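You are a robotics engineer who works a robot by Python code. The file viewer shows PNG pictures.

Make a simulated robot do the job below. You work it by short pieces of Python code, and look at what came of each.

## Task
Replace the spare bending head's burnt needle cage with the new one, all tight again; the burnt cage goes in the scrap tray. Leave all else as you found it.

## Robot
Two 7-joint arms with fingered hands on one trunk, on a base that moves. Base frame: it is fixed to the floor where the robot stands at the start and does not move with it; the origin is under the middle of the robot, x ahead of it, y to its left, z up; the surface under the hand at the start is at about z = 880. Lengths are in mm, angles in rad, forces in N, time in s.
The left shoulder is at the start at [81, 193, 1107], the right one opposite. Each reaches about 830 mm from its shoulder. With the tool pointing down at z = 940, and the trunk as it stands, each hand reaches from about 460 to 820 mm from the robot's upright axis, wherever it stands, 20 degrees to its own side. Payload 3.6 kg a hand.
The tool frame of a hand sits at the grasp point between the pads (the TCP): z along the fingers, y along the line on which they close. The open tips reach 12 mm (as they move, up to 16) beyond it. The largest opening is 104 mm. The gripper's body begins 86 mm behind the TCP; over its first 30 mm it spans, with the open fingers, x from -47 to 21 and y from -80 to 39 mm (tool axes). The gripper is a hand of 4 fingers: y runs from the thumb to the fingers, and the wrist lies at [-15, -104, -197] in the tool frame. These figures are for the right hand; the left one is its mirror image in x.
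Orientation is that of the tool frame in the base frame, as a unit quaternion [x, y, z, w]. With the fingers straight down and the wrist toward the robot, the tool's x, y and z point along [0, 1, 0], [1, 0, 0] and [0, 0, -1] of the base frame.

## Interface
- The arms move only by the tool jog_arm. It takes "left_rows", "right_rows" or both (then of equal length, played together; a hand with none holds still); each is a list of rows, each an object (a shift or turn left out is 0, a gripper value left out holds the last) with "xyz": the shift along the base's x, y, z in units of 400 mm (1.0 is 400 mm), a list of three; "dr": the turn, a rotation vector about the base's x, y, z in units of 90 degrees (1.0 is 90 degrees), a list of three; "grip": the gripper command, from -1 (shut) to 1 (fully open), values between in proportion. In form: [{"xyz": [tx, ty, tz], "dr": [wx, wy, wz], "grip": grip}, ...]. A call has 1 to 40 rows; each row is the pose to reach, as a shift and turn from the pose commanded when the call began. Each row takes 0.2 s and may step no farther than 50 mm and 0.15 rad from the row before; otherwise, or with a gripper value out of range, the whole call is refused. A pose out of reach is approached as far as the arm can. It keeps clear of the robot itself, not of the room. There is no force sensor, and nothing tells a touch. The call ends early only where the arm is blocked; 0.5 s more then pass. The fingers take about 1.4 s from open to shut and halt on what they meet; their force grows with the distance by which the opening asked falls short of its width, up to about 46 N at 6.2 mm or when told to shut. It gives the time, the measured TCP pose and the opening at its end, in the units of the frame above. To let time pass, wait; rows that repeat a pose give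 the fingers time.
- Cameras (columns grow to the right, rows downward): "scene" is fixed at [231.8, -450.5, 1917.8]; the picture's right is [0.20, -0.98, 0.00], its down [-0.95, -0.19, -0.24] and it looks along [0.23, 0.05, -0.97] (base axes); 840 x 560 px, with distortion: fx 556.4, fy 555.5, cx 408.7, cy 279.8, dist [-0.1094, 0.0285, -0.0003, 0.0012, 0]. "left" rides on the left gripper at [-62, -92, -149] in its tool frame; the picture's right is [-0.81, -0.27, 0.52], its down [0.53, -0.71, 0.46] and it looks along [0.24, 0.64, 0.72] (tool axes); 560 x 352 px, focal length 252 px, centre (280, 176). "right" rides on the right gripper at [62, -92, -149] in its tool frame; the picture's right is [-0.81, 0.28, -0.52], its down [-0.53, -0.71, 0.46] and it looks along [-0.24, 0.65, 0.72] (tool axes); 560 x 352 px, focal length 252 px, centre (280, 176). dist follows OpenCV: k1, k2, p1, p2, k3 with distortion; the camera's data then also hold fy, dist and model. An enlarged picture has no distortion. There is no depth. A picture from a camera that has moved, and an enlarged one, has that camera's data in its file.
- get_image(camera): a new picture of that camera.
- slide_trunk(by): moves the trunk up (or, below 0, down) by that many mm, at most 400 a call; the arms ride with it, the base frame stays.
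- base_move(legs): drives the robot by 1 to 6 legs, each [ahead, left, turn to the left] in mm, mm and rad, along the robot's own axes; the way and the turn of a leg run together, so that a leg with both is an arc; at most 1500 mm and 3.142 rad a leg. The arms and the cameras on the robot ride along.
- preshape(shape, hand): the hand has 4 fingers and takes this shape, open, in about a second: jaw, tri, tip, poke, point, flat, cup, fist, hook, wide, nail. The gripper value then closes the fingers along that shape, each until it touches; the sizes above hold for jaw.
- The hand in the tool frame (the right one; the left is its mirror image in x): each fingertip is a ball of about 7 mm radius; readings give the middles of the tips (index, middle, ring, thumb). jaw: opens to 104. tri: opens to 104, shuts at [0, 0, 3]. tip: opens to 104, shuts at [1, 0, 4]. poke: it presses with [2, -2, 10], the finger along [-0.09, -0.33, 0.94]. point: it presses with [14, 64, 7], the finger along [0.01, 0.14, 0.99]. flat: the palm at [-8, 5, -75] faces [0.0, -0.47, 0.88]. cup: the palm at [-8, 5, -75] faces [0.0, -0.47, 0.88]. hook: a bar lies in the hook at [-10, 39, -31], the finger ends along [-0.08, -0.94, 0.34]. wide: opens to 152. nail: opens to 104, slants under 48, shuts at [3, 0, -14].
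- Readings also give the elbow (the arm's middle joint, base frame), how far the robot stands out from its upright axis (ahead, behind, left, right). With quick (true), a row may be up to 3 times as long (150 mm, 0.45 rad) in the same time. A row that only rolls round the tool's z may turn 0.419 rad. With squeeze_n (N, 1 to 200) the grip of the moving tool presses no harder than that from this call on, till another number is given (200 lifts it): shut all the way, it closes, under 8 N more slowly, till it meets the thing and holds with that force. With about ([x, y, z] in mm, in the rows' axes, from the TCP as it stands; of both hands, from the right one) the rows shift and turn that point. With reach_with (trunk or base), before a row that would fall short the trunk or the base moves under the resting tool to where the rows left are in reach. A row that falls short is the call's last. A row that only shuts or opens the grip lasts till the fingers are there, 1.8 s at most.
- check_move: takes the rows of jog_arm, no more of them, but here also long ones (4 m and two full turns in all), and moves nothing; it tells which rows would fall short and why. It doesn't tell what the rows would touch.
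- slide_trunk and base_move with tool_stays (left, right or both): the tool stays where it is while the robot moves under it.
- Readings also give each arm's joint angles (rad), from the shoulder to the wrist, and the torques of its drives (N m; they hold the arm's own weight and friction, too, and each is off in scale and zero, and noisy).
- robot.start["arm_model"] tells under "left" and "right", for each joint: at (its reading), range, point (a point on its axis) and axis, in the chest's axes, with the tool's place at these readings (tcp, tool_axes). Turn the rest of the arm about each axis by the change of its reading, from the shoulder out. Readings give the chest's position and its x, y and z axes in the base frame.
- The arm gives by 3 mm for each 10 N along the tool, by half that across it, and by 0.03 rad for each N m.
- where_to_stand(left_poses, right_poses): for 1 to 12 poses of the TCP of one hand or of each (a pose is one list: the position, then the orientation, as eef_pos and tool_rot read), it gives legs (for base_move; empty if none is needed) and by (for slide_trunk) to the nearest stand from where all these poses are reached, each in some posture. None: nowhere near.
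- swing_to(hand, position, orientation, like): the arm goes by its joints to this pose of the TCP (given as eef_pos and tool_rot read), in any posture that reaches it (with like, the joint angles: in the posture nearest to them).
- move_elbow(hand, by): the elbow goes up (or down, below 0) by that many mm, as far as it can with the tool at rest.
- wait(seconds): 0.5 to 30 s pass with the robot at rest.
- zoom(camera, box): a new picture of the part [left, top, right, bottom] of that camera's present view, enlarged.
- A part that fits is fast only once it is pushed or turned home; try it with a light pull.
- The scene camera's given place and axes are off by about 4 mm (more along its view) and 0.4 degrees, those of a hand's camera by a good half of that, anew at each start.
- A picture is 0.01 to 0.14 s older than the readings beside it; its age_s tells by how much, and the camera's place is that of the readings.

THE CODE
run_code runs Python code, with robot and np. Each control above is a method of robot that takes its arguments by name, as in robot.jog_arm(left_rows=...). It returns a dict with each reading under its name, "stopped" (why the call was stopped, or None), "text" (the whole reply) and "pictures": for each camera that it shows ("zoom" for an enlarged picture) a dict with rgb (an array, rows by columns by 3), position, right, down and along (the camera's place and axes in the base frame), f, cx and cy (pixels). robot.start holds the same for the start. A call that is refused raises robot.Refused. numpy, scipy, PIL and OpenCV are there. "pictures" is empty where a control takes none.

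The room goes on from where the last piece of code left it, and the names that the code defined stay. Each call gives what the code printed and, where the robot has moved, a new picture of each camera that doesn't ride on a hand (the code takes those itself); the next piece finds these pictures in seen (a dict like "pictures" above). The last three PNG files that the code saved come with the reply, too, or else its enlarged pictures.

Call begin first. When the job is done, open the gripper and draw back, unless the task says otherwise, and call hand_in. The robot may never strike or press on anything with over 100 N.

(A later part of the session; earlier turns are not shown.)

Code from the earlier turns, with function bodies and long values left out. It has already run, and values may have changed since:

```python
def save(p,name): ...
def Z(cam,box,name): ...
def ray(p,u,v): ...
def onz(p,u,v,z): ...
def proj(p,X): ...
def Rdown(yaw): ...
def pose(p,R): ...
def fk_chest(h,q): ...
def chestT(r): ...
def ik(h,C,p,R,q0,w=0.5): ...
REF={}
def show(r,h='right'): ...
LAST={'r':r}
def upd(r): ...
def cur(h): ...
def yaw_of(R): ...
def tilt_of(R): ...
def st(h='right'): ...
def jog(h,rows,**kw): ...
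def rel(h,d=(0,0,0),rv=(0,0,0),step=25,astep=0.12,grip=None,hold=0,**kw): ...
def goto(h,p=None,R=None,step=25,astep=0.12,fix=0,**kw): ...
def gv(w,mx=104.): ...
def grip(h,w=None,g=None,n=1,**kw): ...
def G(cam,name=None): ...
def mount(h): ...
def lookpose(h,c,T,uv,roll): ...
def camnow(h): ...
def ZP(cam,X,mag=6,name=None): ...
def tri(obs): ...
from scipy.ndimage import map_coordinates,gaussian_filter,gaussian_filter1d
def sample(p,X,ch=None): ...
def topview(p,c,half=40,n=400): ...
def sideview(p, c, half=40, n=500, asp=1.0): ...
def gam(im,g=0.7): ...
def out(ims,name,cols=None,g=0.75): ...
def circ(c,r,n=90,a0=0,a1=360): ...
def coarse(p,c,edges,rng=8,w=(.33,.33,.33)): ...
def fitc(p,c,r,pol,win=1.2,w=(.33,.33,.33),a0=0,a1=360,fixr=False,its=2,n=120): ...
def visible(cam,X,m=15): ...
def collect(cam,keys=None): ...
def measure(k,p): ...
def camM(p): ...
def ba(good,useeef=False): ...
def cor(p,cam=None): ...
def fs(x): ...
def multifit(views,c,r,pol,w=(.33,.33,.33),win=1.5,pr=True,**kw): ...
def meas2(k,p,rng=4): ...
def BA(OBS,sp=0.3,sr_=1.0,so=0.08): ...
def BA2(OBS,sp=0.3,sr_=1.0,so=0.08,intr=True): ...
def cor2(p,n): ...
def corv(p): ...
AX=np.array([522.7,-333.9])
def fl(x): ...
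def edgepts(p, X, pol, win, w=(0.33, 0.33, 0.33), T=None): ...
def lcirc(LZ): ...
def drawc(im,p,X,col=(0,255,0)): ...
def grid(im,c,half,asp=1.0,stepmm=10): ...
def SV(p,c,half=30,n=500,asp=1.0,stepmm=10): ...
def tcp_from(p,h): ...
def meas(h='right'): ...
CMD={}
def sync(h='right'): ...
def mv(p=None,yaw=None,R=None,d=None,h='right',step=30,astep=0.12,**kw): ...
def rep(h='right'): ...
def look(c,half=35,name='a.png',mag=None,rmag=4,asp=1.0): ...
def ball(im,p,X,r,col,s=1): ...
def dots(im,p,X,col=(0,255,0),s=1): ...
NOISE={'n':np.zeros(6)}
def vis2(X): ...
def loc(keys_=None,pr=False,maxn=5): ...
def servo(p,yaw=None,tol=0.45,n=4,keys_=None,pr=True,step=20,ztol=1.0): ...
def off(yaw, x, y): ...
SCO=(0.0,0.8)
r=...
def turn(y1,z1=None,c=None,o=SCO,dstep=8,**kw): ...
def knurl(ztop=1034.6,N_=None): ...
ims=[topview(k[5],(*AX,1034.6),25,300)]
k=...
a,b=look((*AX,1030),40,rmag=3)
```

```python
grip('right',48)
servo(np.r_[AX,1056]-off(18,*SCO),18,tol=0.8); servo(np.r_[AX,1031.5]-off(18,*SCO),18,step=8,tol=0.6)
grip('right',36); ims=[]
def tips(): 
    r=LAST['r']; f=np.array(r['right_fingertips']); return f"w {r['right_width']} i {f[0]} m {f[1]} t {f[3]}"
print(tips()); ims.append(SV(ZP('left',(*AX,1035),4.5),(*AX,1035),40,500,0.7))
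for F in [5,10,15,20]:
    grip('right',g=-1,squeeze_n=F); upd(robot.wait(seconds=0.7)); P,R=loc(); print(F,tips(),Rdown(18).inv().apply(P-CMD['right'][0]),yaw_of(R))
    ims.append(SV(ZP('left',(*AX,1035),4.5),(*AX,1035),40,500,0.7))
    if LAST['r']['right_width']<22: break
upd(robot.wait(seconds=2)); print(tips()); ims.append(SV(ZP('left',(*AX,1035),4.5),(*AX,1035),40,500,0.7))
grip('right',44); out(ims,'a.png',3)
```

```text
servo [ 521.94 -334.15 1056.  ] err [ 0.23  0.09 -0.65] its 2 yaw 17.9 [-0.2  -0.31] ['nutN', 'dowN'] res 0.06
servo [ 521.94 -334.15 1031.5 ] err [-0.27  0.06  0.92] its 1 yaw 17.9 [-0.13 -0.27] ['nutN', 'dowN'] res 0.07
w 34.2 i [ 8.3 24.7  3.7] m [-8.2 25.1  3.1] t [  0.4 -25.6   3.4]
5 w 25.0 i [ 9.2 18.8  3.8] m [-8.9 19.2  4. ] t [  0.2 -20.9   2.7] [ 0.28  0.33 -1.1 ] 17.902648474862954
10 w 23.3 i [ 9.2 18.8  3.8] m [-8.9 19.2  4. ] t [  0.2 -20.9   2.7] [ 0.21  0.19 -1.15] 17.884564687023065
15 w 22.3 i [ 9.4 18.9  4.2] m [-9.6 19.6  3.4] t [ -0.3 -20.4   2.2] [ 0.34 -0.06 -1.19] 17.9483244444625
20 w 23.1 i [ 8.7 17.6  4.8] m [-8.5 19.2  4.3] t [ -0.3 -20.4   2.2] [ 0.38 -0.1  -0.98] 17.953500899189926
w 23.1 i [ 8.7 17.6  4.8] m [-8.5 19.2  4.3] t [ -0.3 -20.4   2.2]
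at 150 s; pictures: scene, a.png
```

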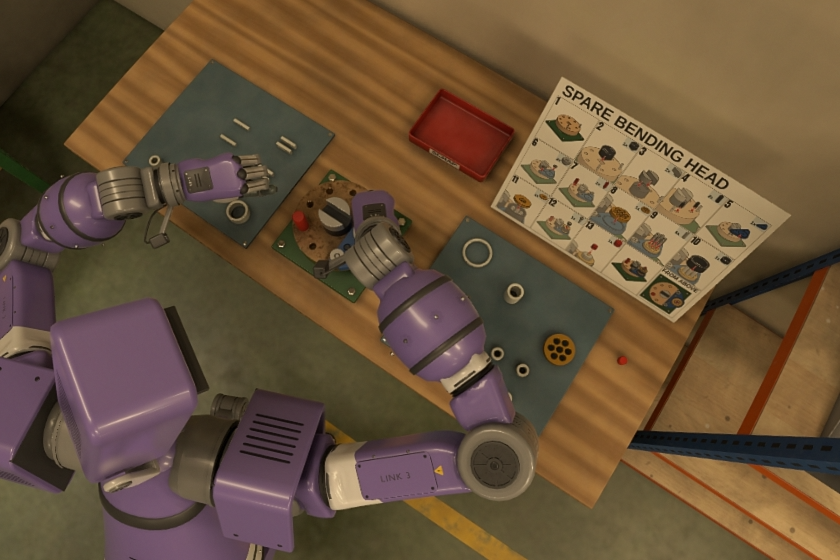

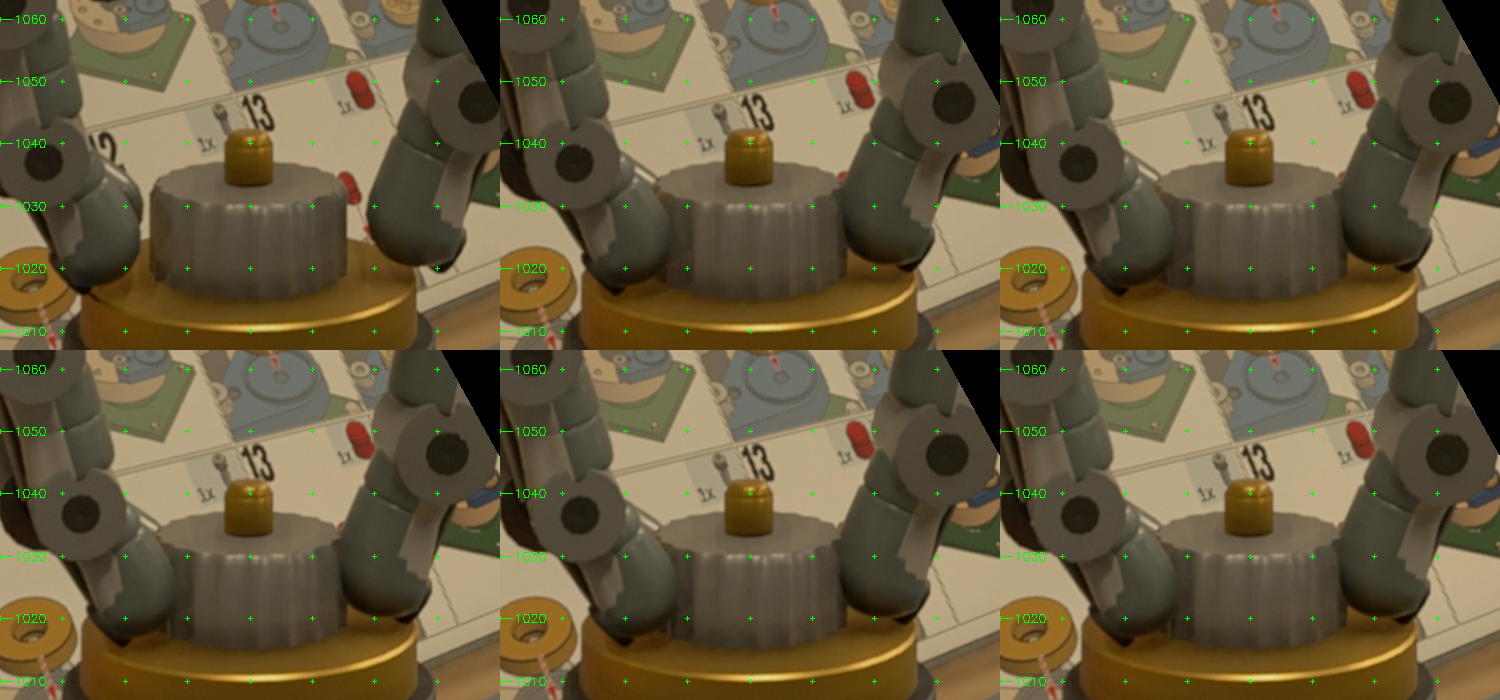

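```python
def strip(dz=0):
    p=cor(ZP('left',(*AX,1030+dz),6)); ang=np.radians(108+np.linspace(-60,60,600)); z=np.linspace(1038,1018,100)+dz
    X=np.stack([AX[0]+15.5*np.cos(ang)[None]+0*z[:,None],AX[1]+15.5*np.sin(ang)[None]+0*z[:,None],z[:,None]+0*ang[None]],-1)
    return np.nan_to_num(sample(p,X)).clip(0,255).astype(np.uint8)
grip('right',34); grip('right',g=-1,squeeze_n=8); grip('right',g=-1,squeeze_n=20); print(tips())
ims=[strip()]
for y in [22,26,30,34,38,42]:
    turn(y,dstep=2); P,R=loc(); print(y,'%.1f'%yaw_of(R),P-CMD['right'][0],tips()); ims.append(strip())
    f=np.array(LAST['r']['right_fingertips'])
    if abs(f[3,0])>5 or LAST['r']['right_width']<19: grip('right',44); break
out(ims,'b.png',1,g=0.6); a,b=look((*AX,1030),40,rmag=3)
```

```text
w 23.6 i [ 8.6 17.9  4.1] m [-8.3 18.9  4.1] t [  0.4 -20.1   2.2]
22 21.8 [ 0.06 -0.01  0.95] w 22.8 i [ 9.  19.3  4.4] m [-8.3 18.9  4.1] t [  1.9 -20.3   2.7]
26 25.4 [ 0.42 -0.37  0.1 ] w 23.0 i [ 9.  19.3  4.4] m [-10.1  19.6   3.6] t [  3.6 -19.6   2.3]
30 29.4 [-0.15  0.42  0.65] w 23.0 i [ 9.  18.2  4.1] m [-10.1  19.6   3.6] t [  3.6 -19.6   2.3]
34 33.3 [-0.85  0.6   1.42] w 23.0 i [ 9.  18.2  4.1] m [-10.1  19.6   3.6] t [  1.5 -19.    1.9]
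38 37.3 [-0.25 -0.2   1.19] w 23.0 i [ 9.4 19.1  4. ] m [-10.1  19.6   3.6] t [ -1.4 -20.3   3.1]
42 41.5 [-0.49  0.32  0.56] w 23.0 i [ 9.4 19.1  4. ] m [-10.1  19.6   3.6] t [ -1.4 -20.3   3.1]
at 157 s; pictures: scene, b.png, a.png
```

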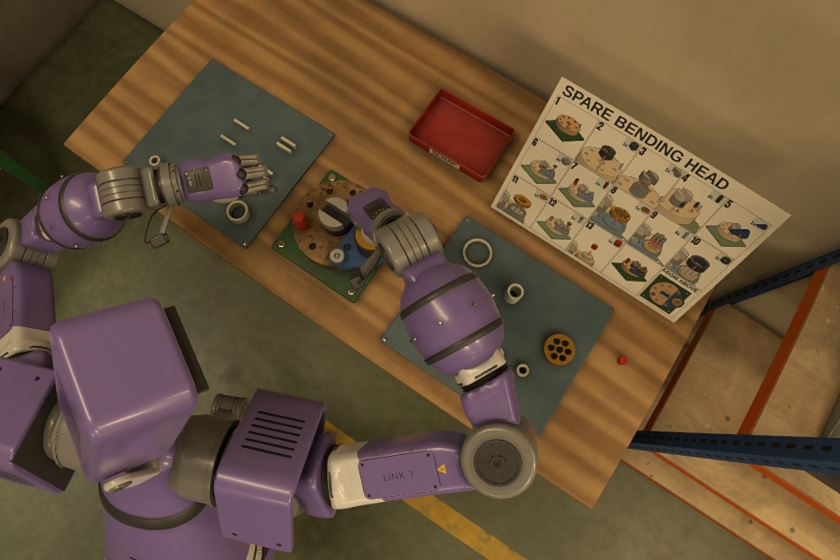

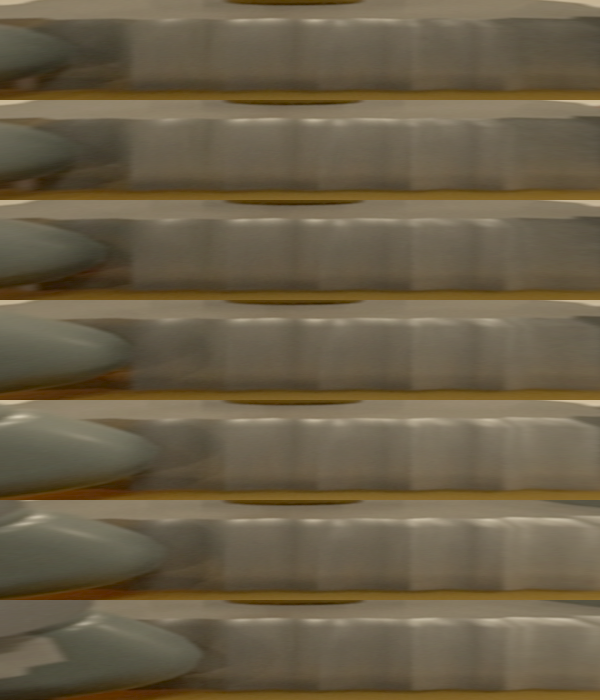

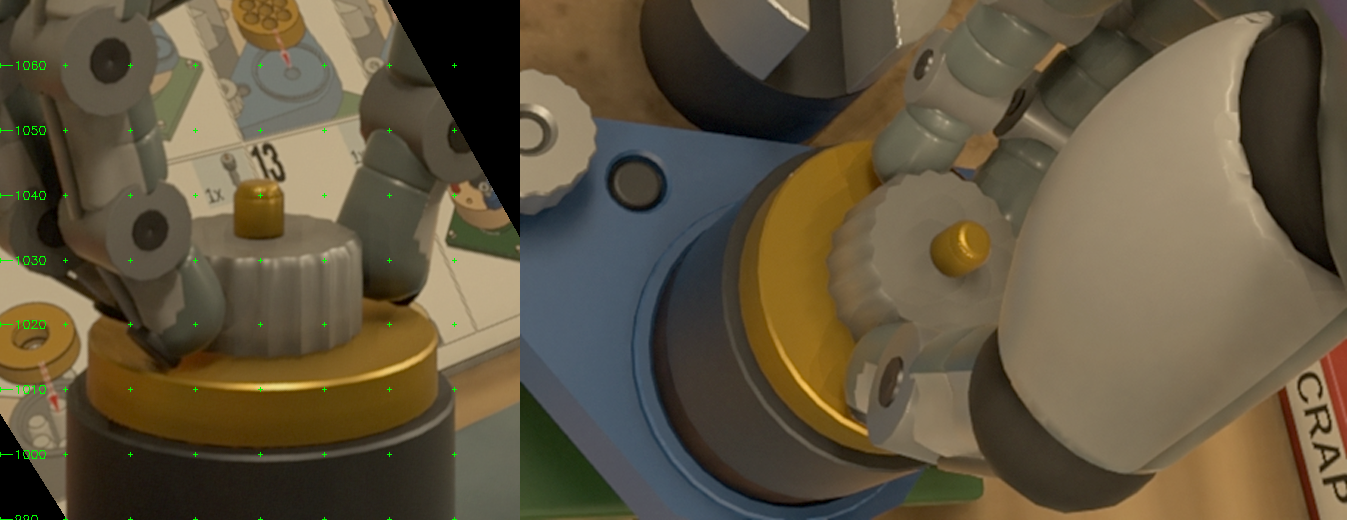

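```python
grip('right',42); turn(10); servo(np.r_[AX,1031.3]-off(10,*SCO),10,step=8,tol=0.5,ztol=0.6)
grip('right',34)
for F in [8,15,22,26,30]:
    grip('right',g=-1,squeeze_n=F); upd(robot.wait(seconds=0.5)); print(F,tips())
ims=[strip()]
for y in [13,16,19,22,25,28]:
    turn(y,dstep=3); P,R=loc(); print(y,'%.2f'%yaw_of(R),P-CMD['right'][0],tips(),LAST['r']['right_joint torques']); ims.append(strip())
    f=np.array(LAST['r']['right_fingertips'])
    if abs(f[3,0])>6 or LAST['r']['right_width']<19: break
out(ims,'b.png',1,g=0.6); a,b=look((*AX,1030),40,rmag=3); grip('right',42)
```

```text
servo [ 521.91 -334.04 1031.3 ] err [-0.1  -0.37  0.25] its 2 yaw 10.1 [-0.01 -0.06] ['nutN', 'dowN', 'dowF'] res 0.12
8 w 28.2 i [ 8.5 20.9  3.1] m [-8.4 20.1  2.4] t [  0.7 -19.9   2.7]
15 w 26.8 i [ 9.  20.1  3.7] m [-8.4 20.1  2.4] t [ -0.3 -19.1   2.1]
22 w 24.2 i [ 9.2 18.2  4.1] m [-8.6 19.8  3. ] t [ -0.3 -19.1   2.1]
26 w 22.8 i [ 9.2 18.2  4.1] m [-9.6 18.8  3.7] t [  0.5 -18.2   3.3]
30 w 22.2 i [ 8.5 19.1  4.4] m [-8.  19.5  3.4] t [ -0.4 -19.3   1. ]
13 12.62 [-0.42 -0.84  1.79] w 21.8 i [ 8.5 19.1  4.4] m [-8.  19.5  3.4] t [  1.3 -19.    2.3] [7.16, 7.73, 5.47, -2.08, -0.19, 0.83, 0.02]
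16 15.39 [ 0.19 -1.19  0.79] w 21.8 i [ 8.5 19.1  4.4] m [-7.8 17.7  4. ] t [  2.3 -18.7   3.3] [7.14, 9.15, 5.7, -1.52, 0.09, 1.2, 0.04]
19 18.52 [ 0.71 -1.61 -0.05] w 21.8 i [ 8.5 19.1  4.4] m [-9.2 17.6  3.8] t [  3.  -19.3   2.9] [7.06, 8.21, 5.73, -0.83, 0.46, 1.12, 0.02]
22 21.27 [ 0.51 -1.8   0.26] w 21.4 i [ 9.8 19.1  3.8] m [-9.2 17.6  3.8] t [  4.4 -18.7   3.4] [7.19, 8.89, 5.67, -1.04, 0.24, 0.82, -0.11]
25 24.36 [ 0.13 -1.27  0.55] w 21.7 i [ 9.1 19.9  4. ] m [-9.2 17.6  3.8] t [  4.4 -18.7   3.4] [6.99, 8.52, 5.49, -0.69, 0.21, 0.76, -0.14]
28 27.20 [ 0.01 -0.72  0.83] w 21.6 i [ 9.1 19.9  4. ] m [-9.2 17.6  3.8] t [  3.5 -18.9   3.3] [7.44, 8.61, 5.61, -0.55, 0.5, 1.0, -0.1]
at 174 s; pictures: scene, b.png, a.png
```

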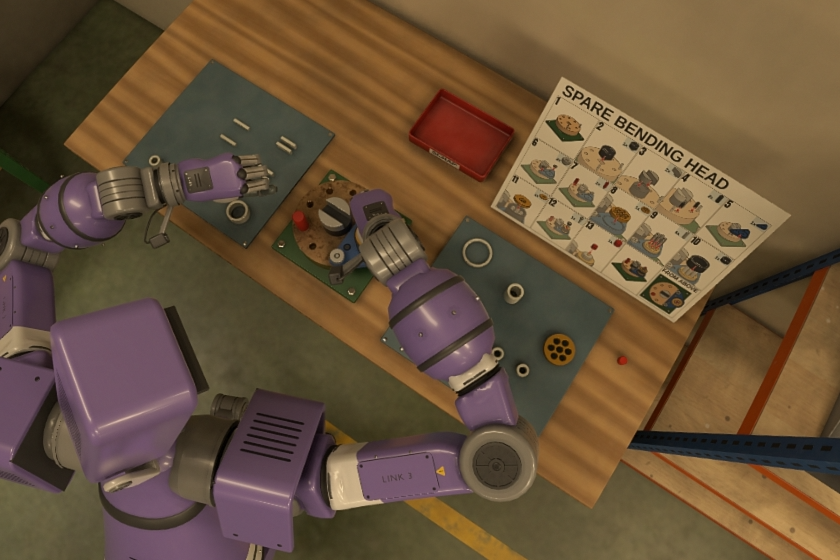

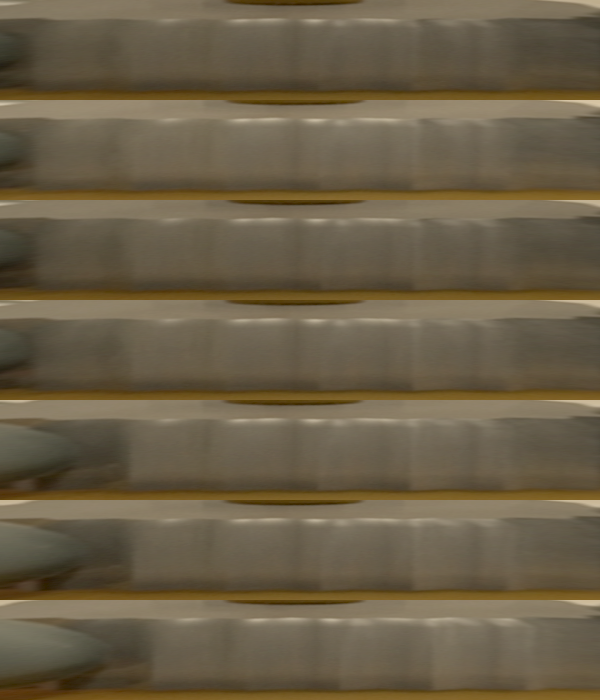

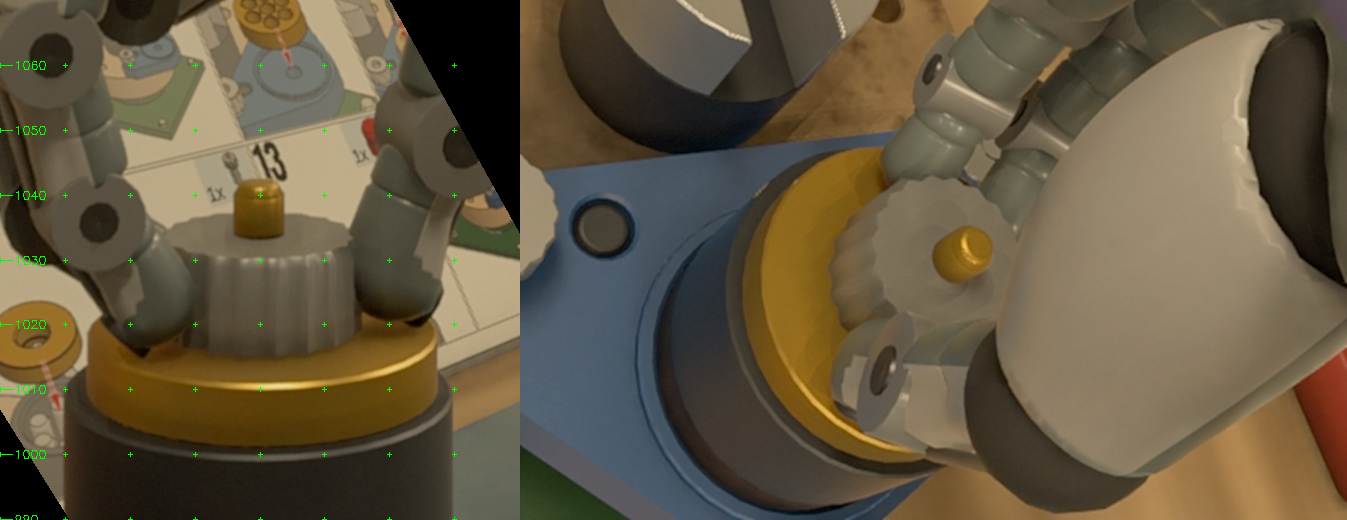

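```python
STRIP0=ims[0]
def sgrip(F):
    grip('right',33)
    for f in [8,15,22,26,30,34]:
        grip('right',g=-1,squeeze_n=min(f,F),n=2)
        if f>=F: break
turn(0); servo(np.r_[AX,1031.3]-off(0,*SCO),0,step=8,tol=0.5,ztol=0.6)
sgrip(30); print(tips()); ims=[strip()]
for y in [6,12,18,24,30,36,42,48]:
    turn(y,dstep=3); P,R=loc(); print(y,'%.2f'%yaw_of(R),P-CMD['right'][0],tips()); ims.append(strip())
    f=np.array(LAST['r']['right_fingertips'])
    if abs(f[3,0])>6 or LAST['r']['right_width']<19: break
out(ims,'b.png',1,g=0.6); a,b=look((*AX,1030),40,rmag=3); grip('right',42)
```

```text
servo [ 521.9 -333.9 1031.3] err [ 0.22 -0.03 -0.33] its 0 yaw -0.1 [-0.25  0.03] ['nutN', 'dowN', 'dowF', 'nutF'] res 0.12
w 26.1 i [10.2 18.3  3.2] m [-9.  28.3  5.3] t [  1.1 -20.    1.8]
6 5.60 [0.54 0.21 0.04] w 26.1 i [ 8.9 17.7  3.6] m [-7.8 27.8  5.5] t [  1.5 -20.    2.2]
12 11.69 [0.19 0.91 0.68] w 26.1 i [ 8.5 17.1  3. ] m [-7.8 27.8  5.5] t [  3.1 -19.    1.5]
18 18.16 [-1.16  3.56  0.96] w 26.3 i [ 8.2 15.8  3.5] m [-9.4 27.5  5. ] t [  2.5 -18.1   2.4]
24 23.65 [-1.04  3.2   0.1 ] w 26.6 i [ 8.4 16.9  3. ] m [-11.   28.1   4.5] t [  3.5 -19.    1.5]
30 29.82 [-3.17  4.84  1.17] w 24.9 i [ 8.8 13.8  1.9] m [-12.4  28.    4.7] t [  2.6 -16.9   1.9]
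36 35.61 [-4.08  6.33  0.12] w 25.1 i [ 7.9 13.3  1.8] m [-9.5 27.8  5.3] t [  2.6 -16.9   1.9]
42 42.00 [-4.94  7.05 -0.02] w 25.5 i [ 7.7 12.2  1.5] m [-7.8 26.8  4.8] t [  2.6 -16.9   1.9]
48 48.35 [-1.41  9.88 -0.95] w 21.6 i [ 7.1 10.8  1.5] m [-8.9 23.   4.9] t [11.7  3.2 -6.2]
at 189 s; pictures: scene, b.png, a.png
```

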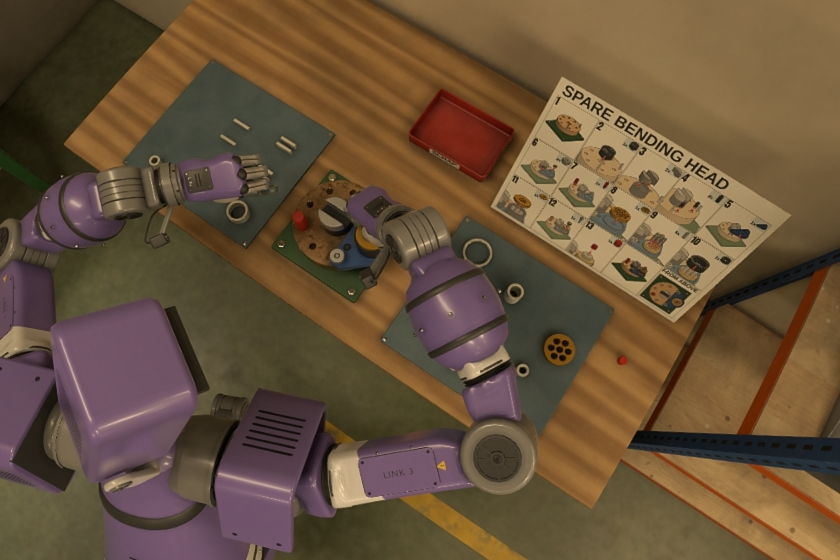

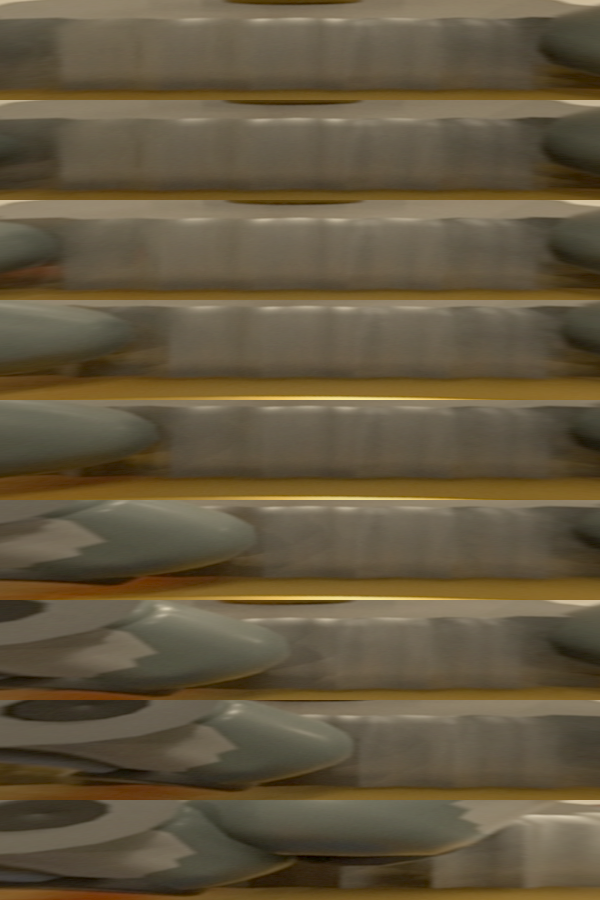

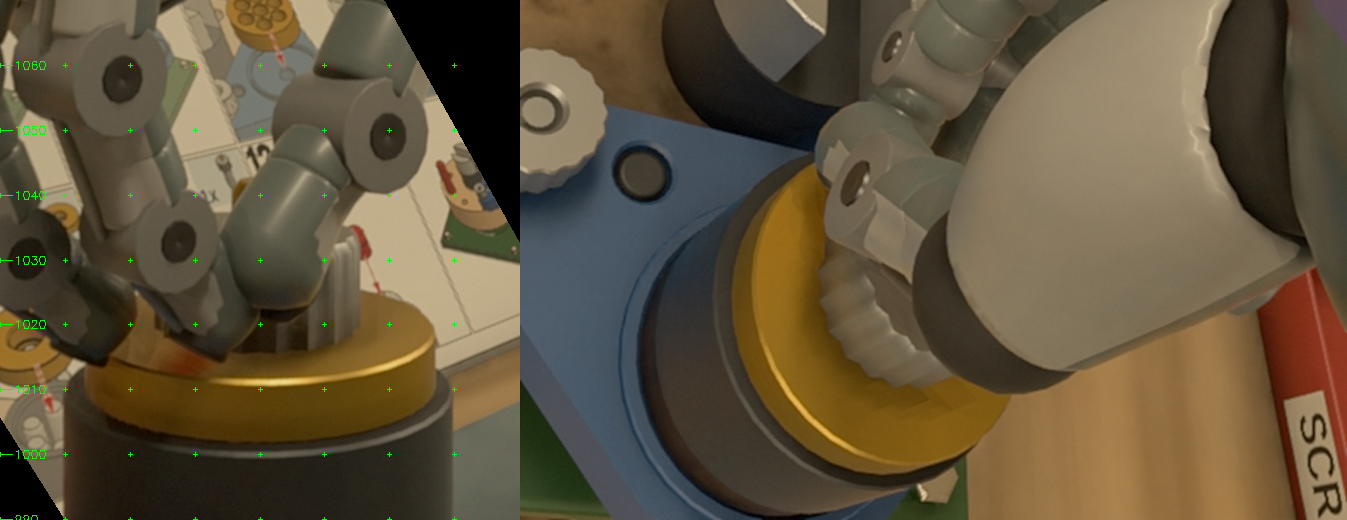

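```python
rep(); loc(pr=True); grip('right',55)
mv(d=(0,0,40),step=8); rep(); loc(pr=True); print(LAST['r']['chest position'],LAST['r']['left_eef_pos'])
mv((500,-470,1100),0)
p=Z('scene',[265,160,425,310],'z.png'); d=np.abs(np.asarray(p['rgb'],int)-np.asarray(REF['head']['rgb'],int)).clip(0,85).astype(np.uint8)*3
out([np.asarray(p['rgb']),d],'b.png'); a,b=look((*AX,1020),40,rmag=3)
```

```text
t 188.7 cmd [ 522.16 -334.49 1031.3 ] cam-cmd [ 0.02 -0.62 -0.26] eef-cmd [ 0.34 -0.71 -0.2 ] yaw 47.7 tilt [0.16 0.23] w 43.9 idx [ 7.9 28.3  4.3] th [  0.3 -29.7   3.7] q [-0.17  1.93  0.97  1.95  2.01 -1.02 -0.2 ]
loc [ 522.81 -334.77 1031.44] -cmd [ 0.64 -0.28  0.14] yaw 47.71 [0.19 0.26] ['nutN', 'dowN'] res 0.02 | raw cam [-0.62 -0.35 -0.4 ] eef [-0.31 -0.43 -0.34]
t 190.9 cmd [ 522.16 -334.49 1071.3 ] cam-cmd [-0.11 -0.43 -0.63] eef-cmd [-0.16 -0.01 -0.4 ] yaw 47.8 tilt [0.04 0.14] w 54.9 idx [ 7.3 35.4  4.2] th [  0.4 -34.    3. ] q [-0.11  1.97  1.01  1.89  2.08 -1.1  -0.2 ]
loc [ 522.34 -334.36 1070.89] -cmd [ 0.17  0.13 -0.41] yaw 47.78 [0.05 0.18] ['nutN', 'dowN'] res 0.03 | raw cam [-0.28 -0.56 -0.22] eef [-0.34 -0.14  0.01]
[103.9, -101.2, 1116.7] [562.1, -164.5, 1096.6]
at 193 s; pictures: scene, z.png, b.png, a.png
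```

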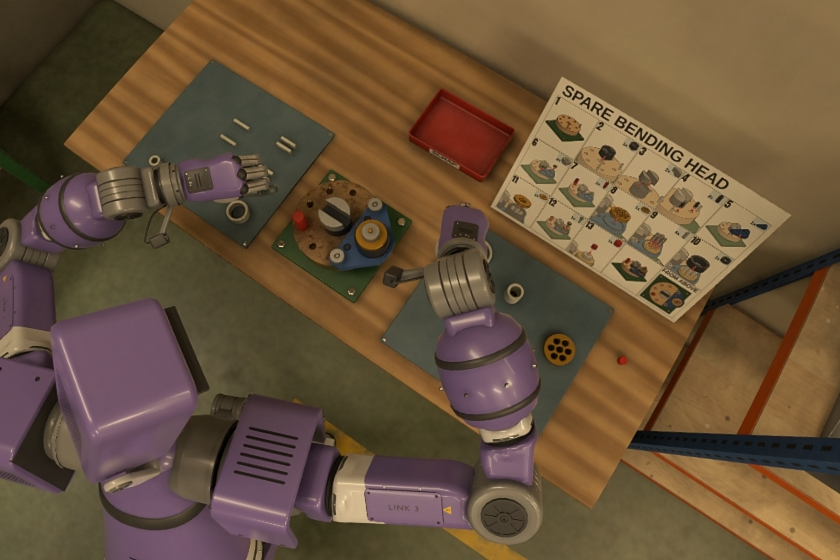

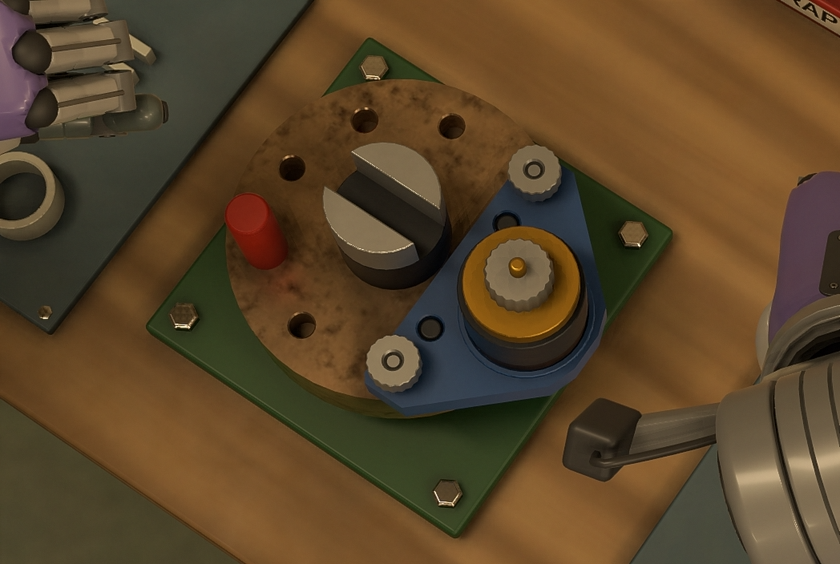

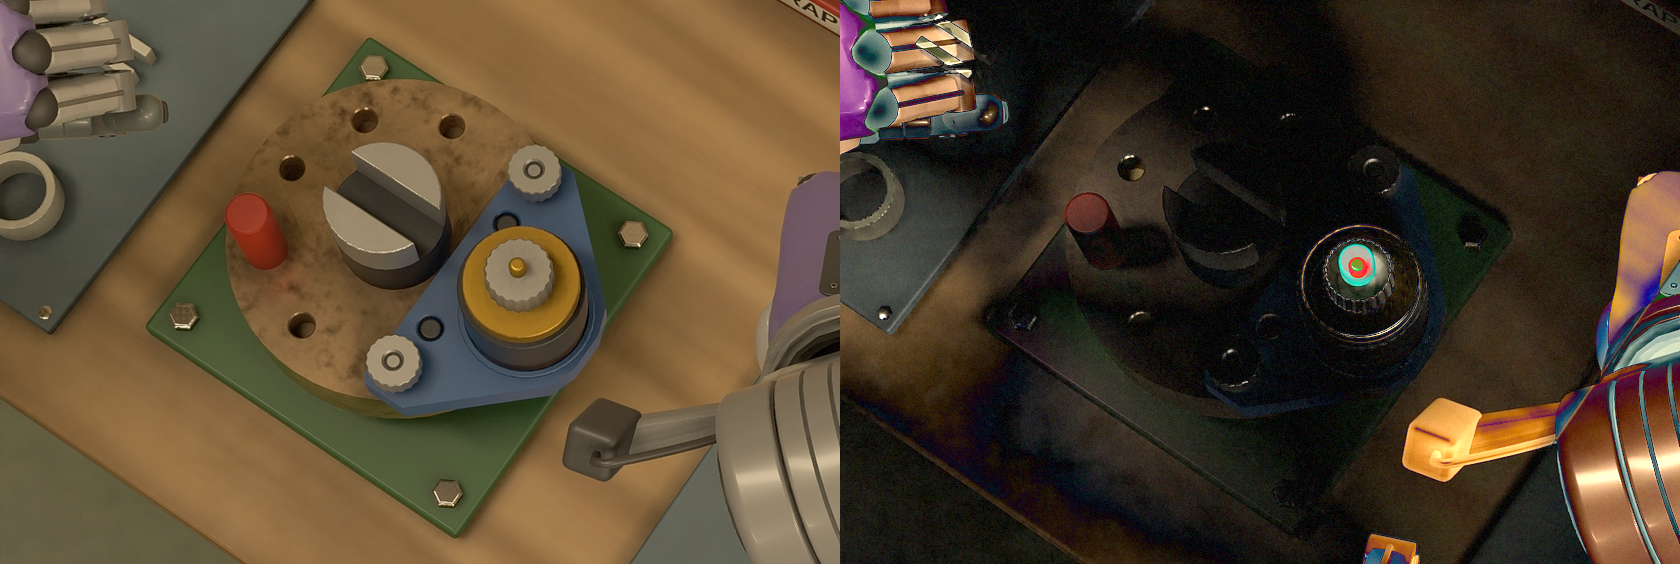

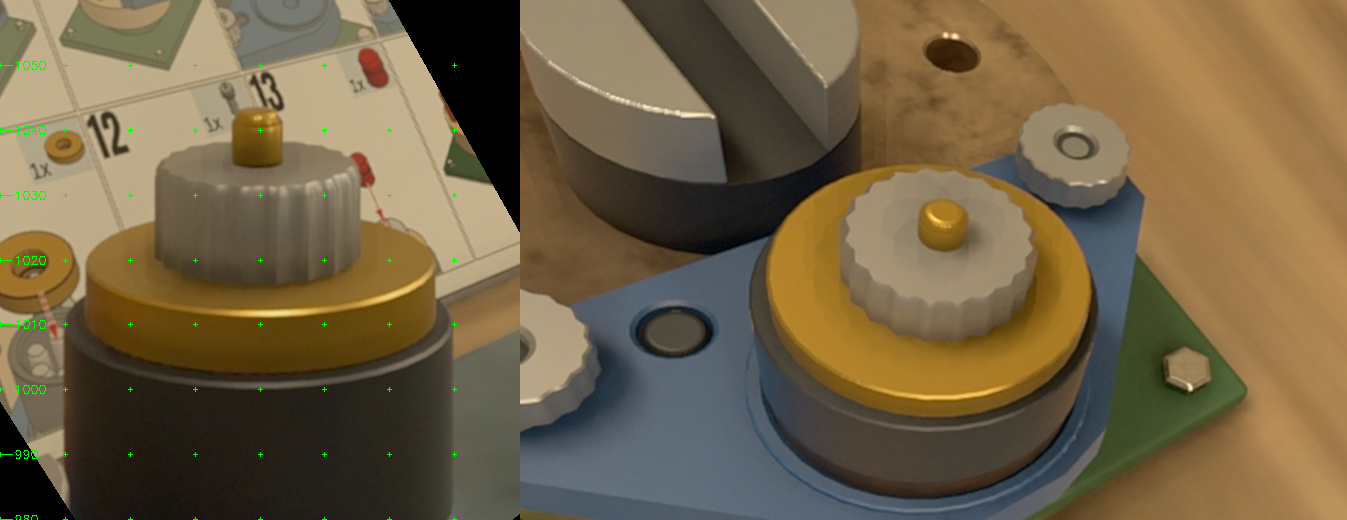

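```python
def gripok():
    f=np.array(LAST['r']['right_fingertips']); return abs(f[0,1]-f[1,1])<4.5 and abs(f[3,0])<6 and 19<LAST['r']['right_width']<30 and f[3,1]<-15
def take(yaw,z,F):
    for k in range(3):
        servo(np.r_[AX,z+0.6*k]-off(yaw,*SCO),yaw,step=8,tol=0.7,ztol=0.6,pr=False,n=3)
        grip('right',33); grip('right',g=-1,squeeze_n=8,n=2)
        if gripok(): break
        print('retry',tips()); grip('right',42)
    else: return False
    for f in [15,22,26,30,34]:
        if F<=8: break
        grip('right',g=-1,squeeze_n=min(f,F),n=2)
        if f>=F: break
    return gripok()
grip('right',44); mv((*AX,1075),0); mv((*AX,1045),0)
print(take(0,1032.3,20),tips()); ims=[strip()]
for y in [5,10,15,20,25,30]:
    turn(y,dstep=2.5); P,R=loc(); print(y,'%.2f'%yaw_of(R),P-CMD['right'][0],tips()); ims.append(strip())
    if not gripok() or np.linalg.norm(P-CMD['right'][0])>3: break
out(ims,'b.png',1,g=0.6); a,b=look((*AX,1030),40,rmag=3); grip('right',42)
```

```text
True w 22.9 i [ 8.7 17.5  4.2] m [-8.9 19.6  3.9] t [  0.2 -19.1   3. ]
5 4.84 [-0.35 -0.43 -0.3 ] w 22.7 i [10.3 19.5  4.2] m [-9.5 19.   4.1] t [  2.1 -19.3   1.9]
10 9.40 [ 0.16 -0.58 -0.71] w 22.8 i [ 9.1 18.9  4.5] m [-9.7 18.8  4.3] t [  3.6 -19.2   2.8]
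15 14.48 [-0.14  0.2  -0.37] w 22.8 i [ 9.9 18.   4.2] m [-9.7 18.8  4.3] t [  3.6 -19.2   2.8]
20 19.68 [-0.45  0.7  -0.  ] w 22.7 i [10.3 17.8  4.2] m [-9.7 18.8  4.3] t [  0.3 -19.7   3.7]
25 24.06 [-0.22 -0.36 -0.15] w 21.6 i [10.3 17.8  4.2] m [-8.9 18.8  4. ] t [  0.3 -19.7   3.7]
30 29.40 [-0.24 -0.4   0.22] w 22.0 i [10.3 17.8  4.2] m [-8.9 18.8  4. ] t [  0.2 -19.    3.2]
at 208 s; pictures: scene, b.png, a.png
```

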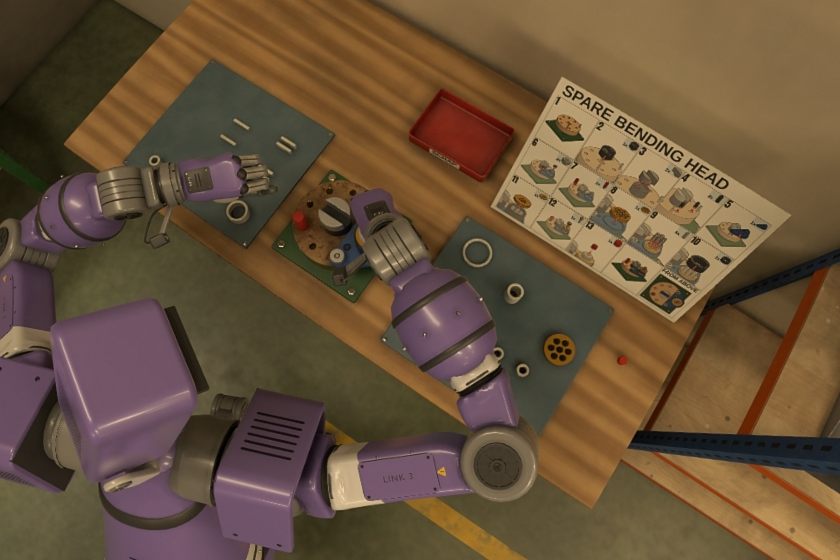

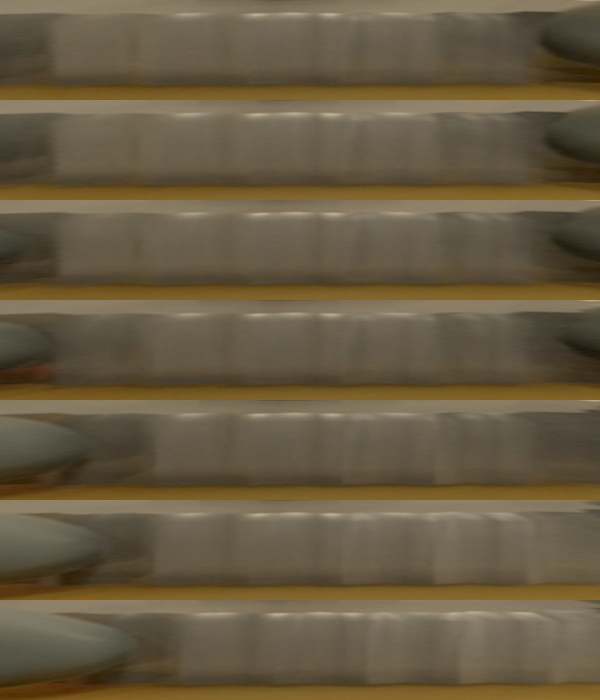

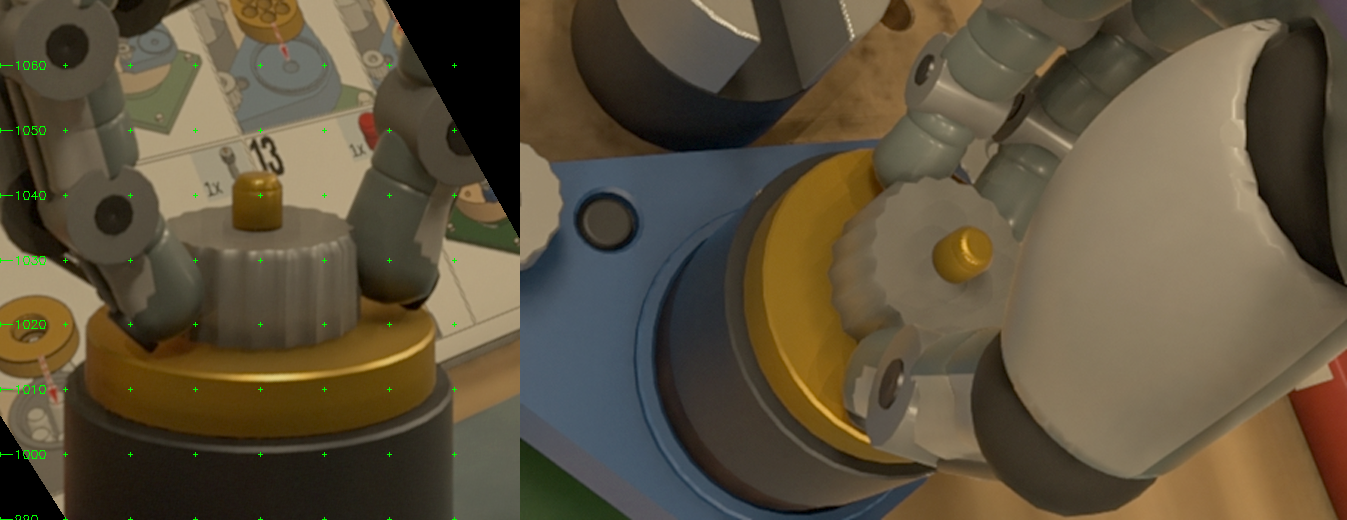

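```python
turn(-10); print(take(-10,1032.3,28),tips()); ims=[strip()]
for y in [-3,4,11,18,25,32,39,46,53]:
    turn(y,dstep=3.5); P,R=loc(); print(y,'%.2f'%yaw_of(R),P-CMD['right'][0],tips()); ims.append(strip())
    if not gripok() or np.linalg.norm(P-CMD['right'][0])>3: break
out(ims,'b.png',1,g=0.6); a,b=look((*AX,1030),40,rmag=3); grip('right',42)
```

```text
True w 20.8 i [10.3 18.5  4.1] m [-8.6 18.2  4.2] t [  0.2 -20.3   3.6]
-3 -3.56 [ 0.06 -1.63 -0.09] w 21.1 i [10.3 18.5  4.1] m [-7.8 17.9  4.1] t [  3.3 -19.6   2.2]
4 3.24 [ 0.11 -1.09  0.06] w 21.1 i [10.3 18.5  4.1] m [-9.9 17.9  3. ] t [  3.3 -18.9   3.5]
11 10.28 [ 0.22  0.55 -0.15] w 21.0 i [10.1 16.9  3.8] m [-9.9 17.9  3. ] t [  3.3 -18.9   3.5]
18 17.79 [-1.22  3.11 -0.33] w 19.8 i [ 9.7 15.1  2.6] m [-9.  20.5  4.2] t [ -4. -19.   2.]
at 221 s; pictures: scene, b.png, a.png
```

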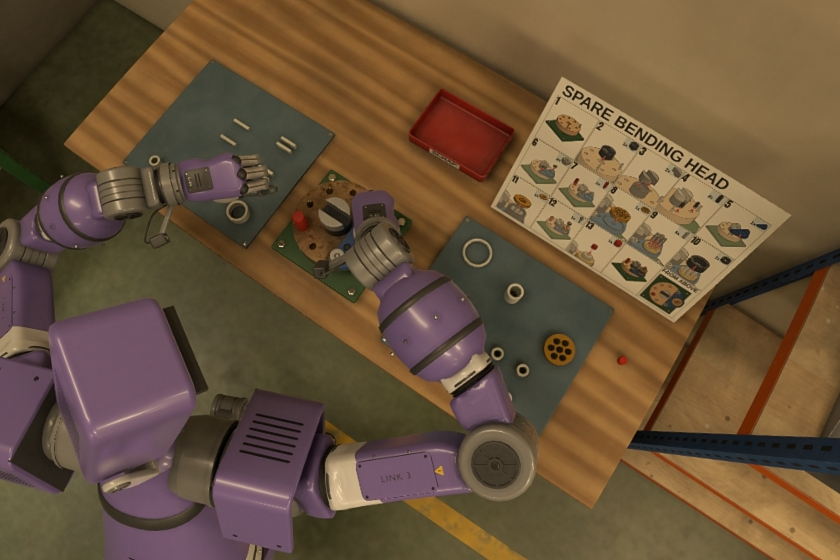

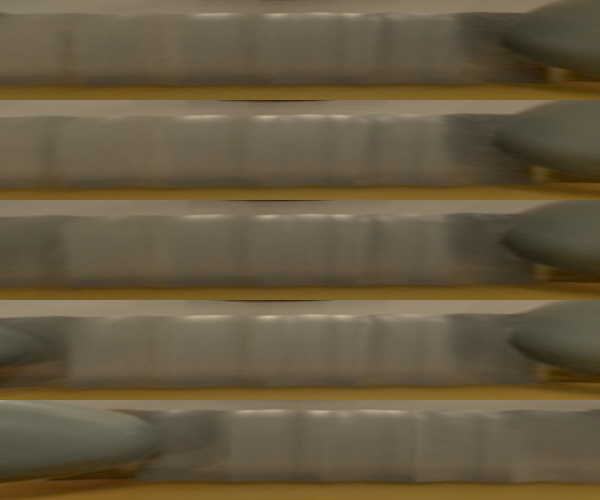

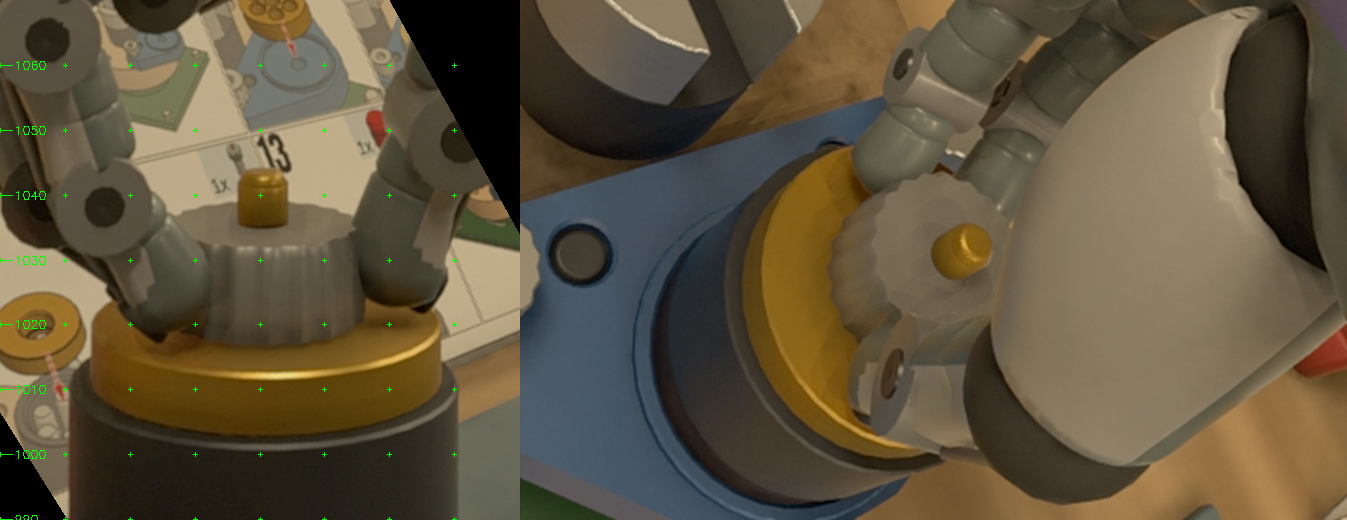

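```python
grip('right',46); mv(d=(0,0,40),step=10); mv((500,-470,1100),0)
def polar(p,z,r0=12,r1=19,c=None):
    c=AX if c is None else c
    ang=np.radians(np.arange(0,360,0.33)); s=np.linspace(r1,r0,70)
    X=np.stack([c[0]+s[:,None]*np.cos(ang)[None],c[1]+s[:,None]*np.sin(ang)[None],np.full((70,len(ang)),z)],-1)
    return np.nan_to_num(sample(p,X)).clip(0,255).astype(np.uint8),ang,s
def sphase(p,z=1034.6):
    im,ang,s=polar(p,z); I=im[(s>14.9)&(s<15.9)].astype(float); I=(I[...,0]-I[...,2]).mean(0)
    m=(np.cos(ang-np.radians(20))>0.3); I=(I-gaussian_filter1d(I,30,mode='wrap'))*m
    sp={n:(I*np.exp(-1j*n*ang)).sum() for n in range(16,26)}; nb=max(sp,key=lambda n:abs(sp[n]))
    return nb,(-np.degrees(np.angle(sp[nb]))/nb)%(360/nb),abs(sp[nb])
def scn(): 
    p=Z('scene',[335,200,410,275],'z.png'); p['cam']='scene'; return cor(p)
now=scn(); sr=cor(REF['roller']); prev=cor(dict(p,cam='scene'))
print(sphase(sr),sphase(prev),sphase(now))
out([polar(x,1034.6)[0] for x in (sr,prev,now)],'a.png',1)
out([topview(x,(*AX,1034.6),32,500) for x in (sr,now)],'b.png')
```

```text
(19, np.float64(13.26431156177685), np.float64(2936.161607668948)) (19, np.float64(18.46449245149162), np.float64(2045.9940636048968)) (19, np.float64(12.464967315426957), np.float64(2850.2916032434587))
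at 224 s; pictures: scene, z.png, a.png, b.png
```

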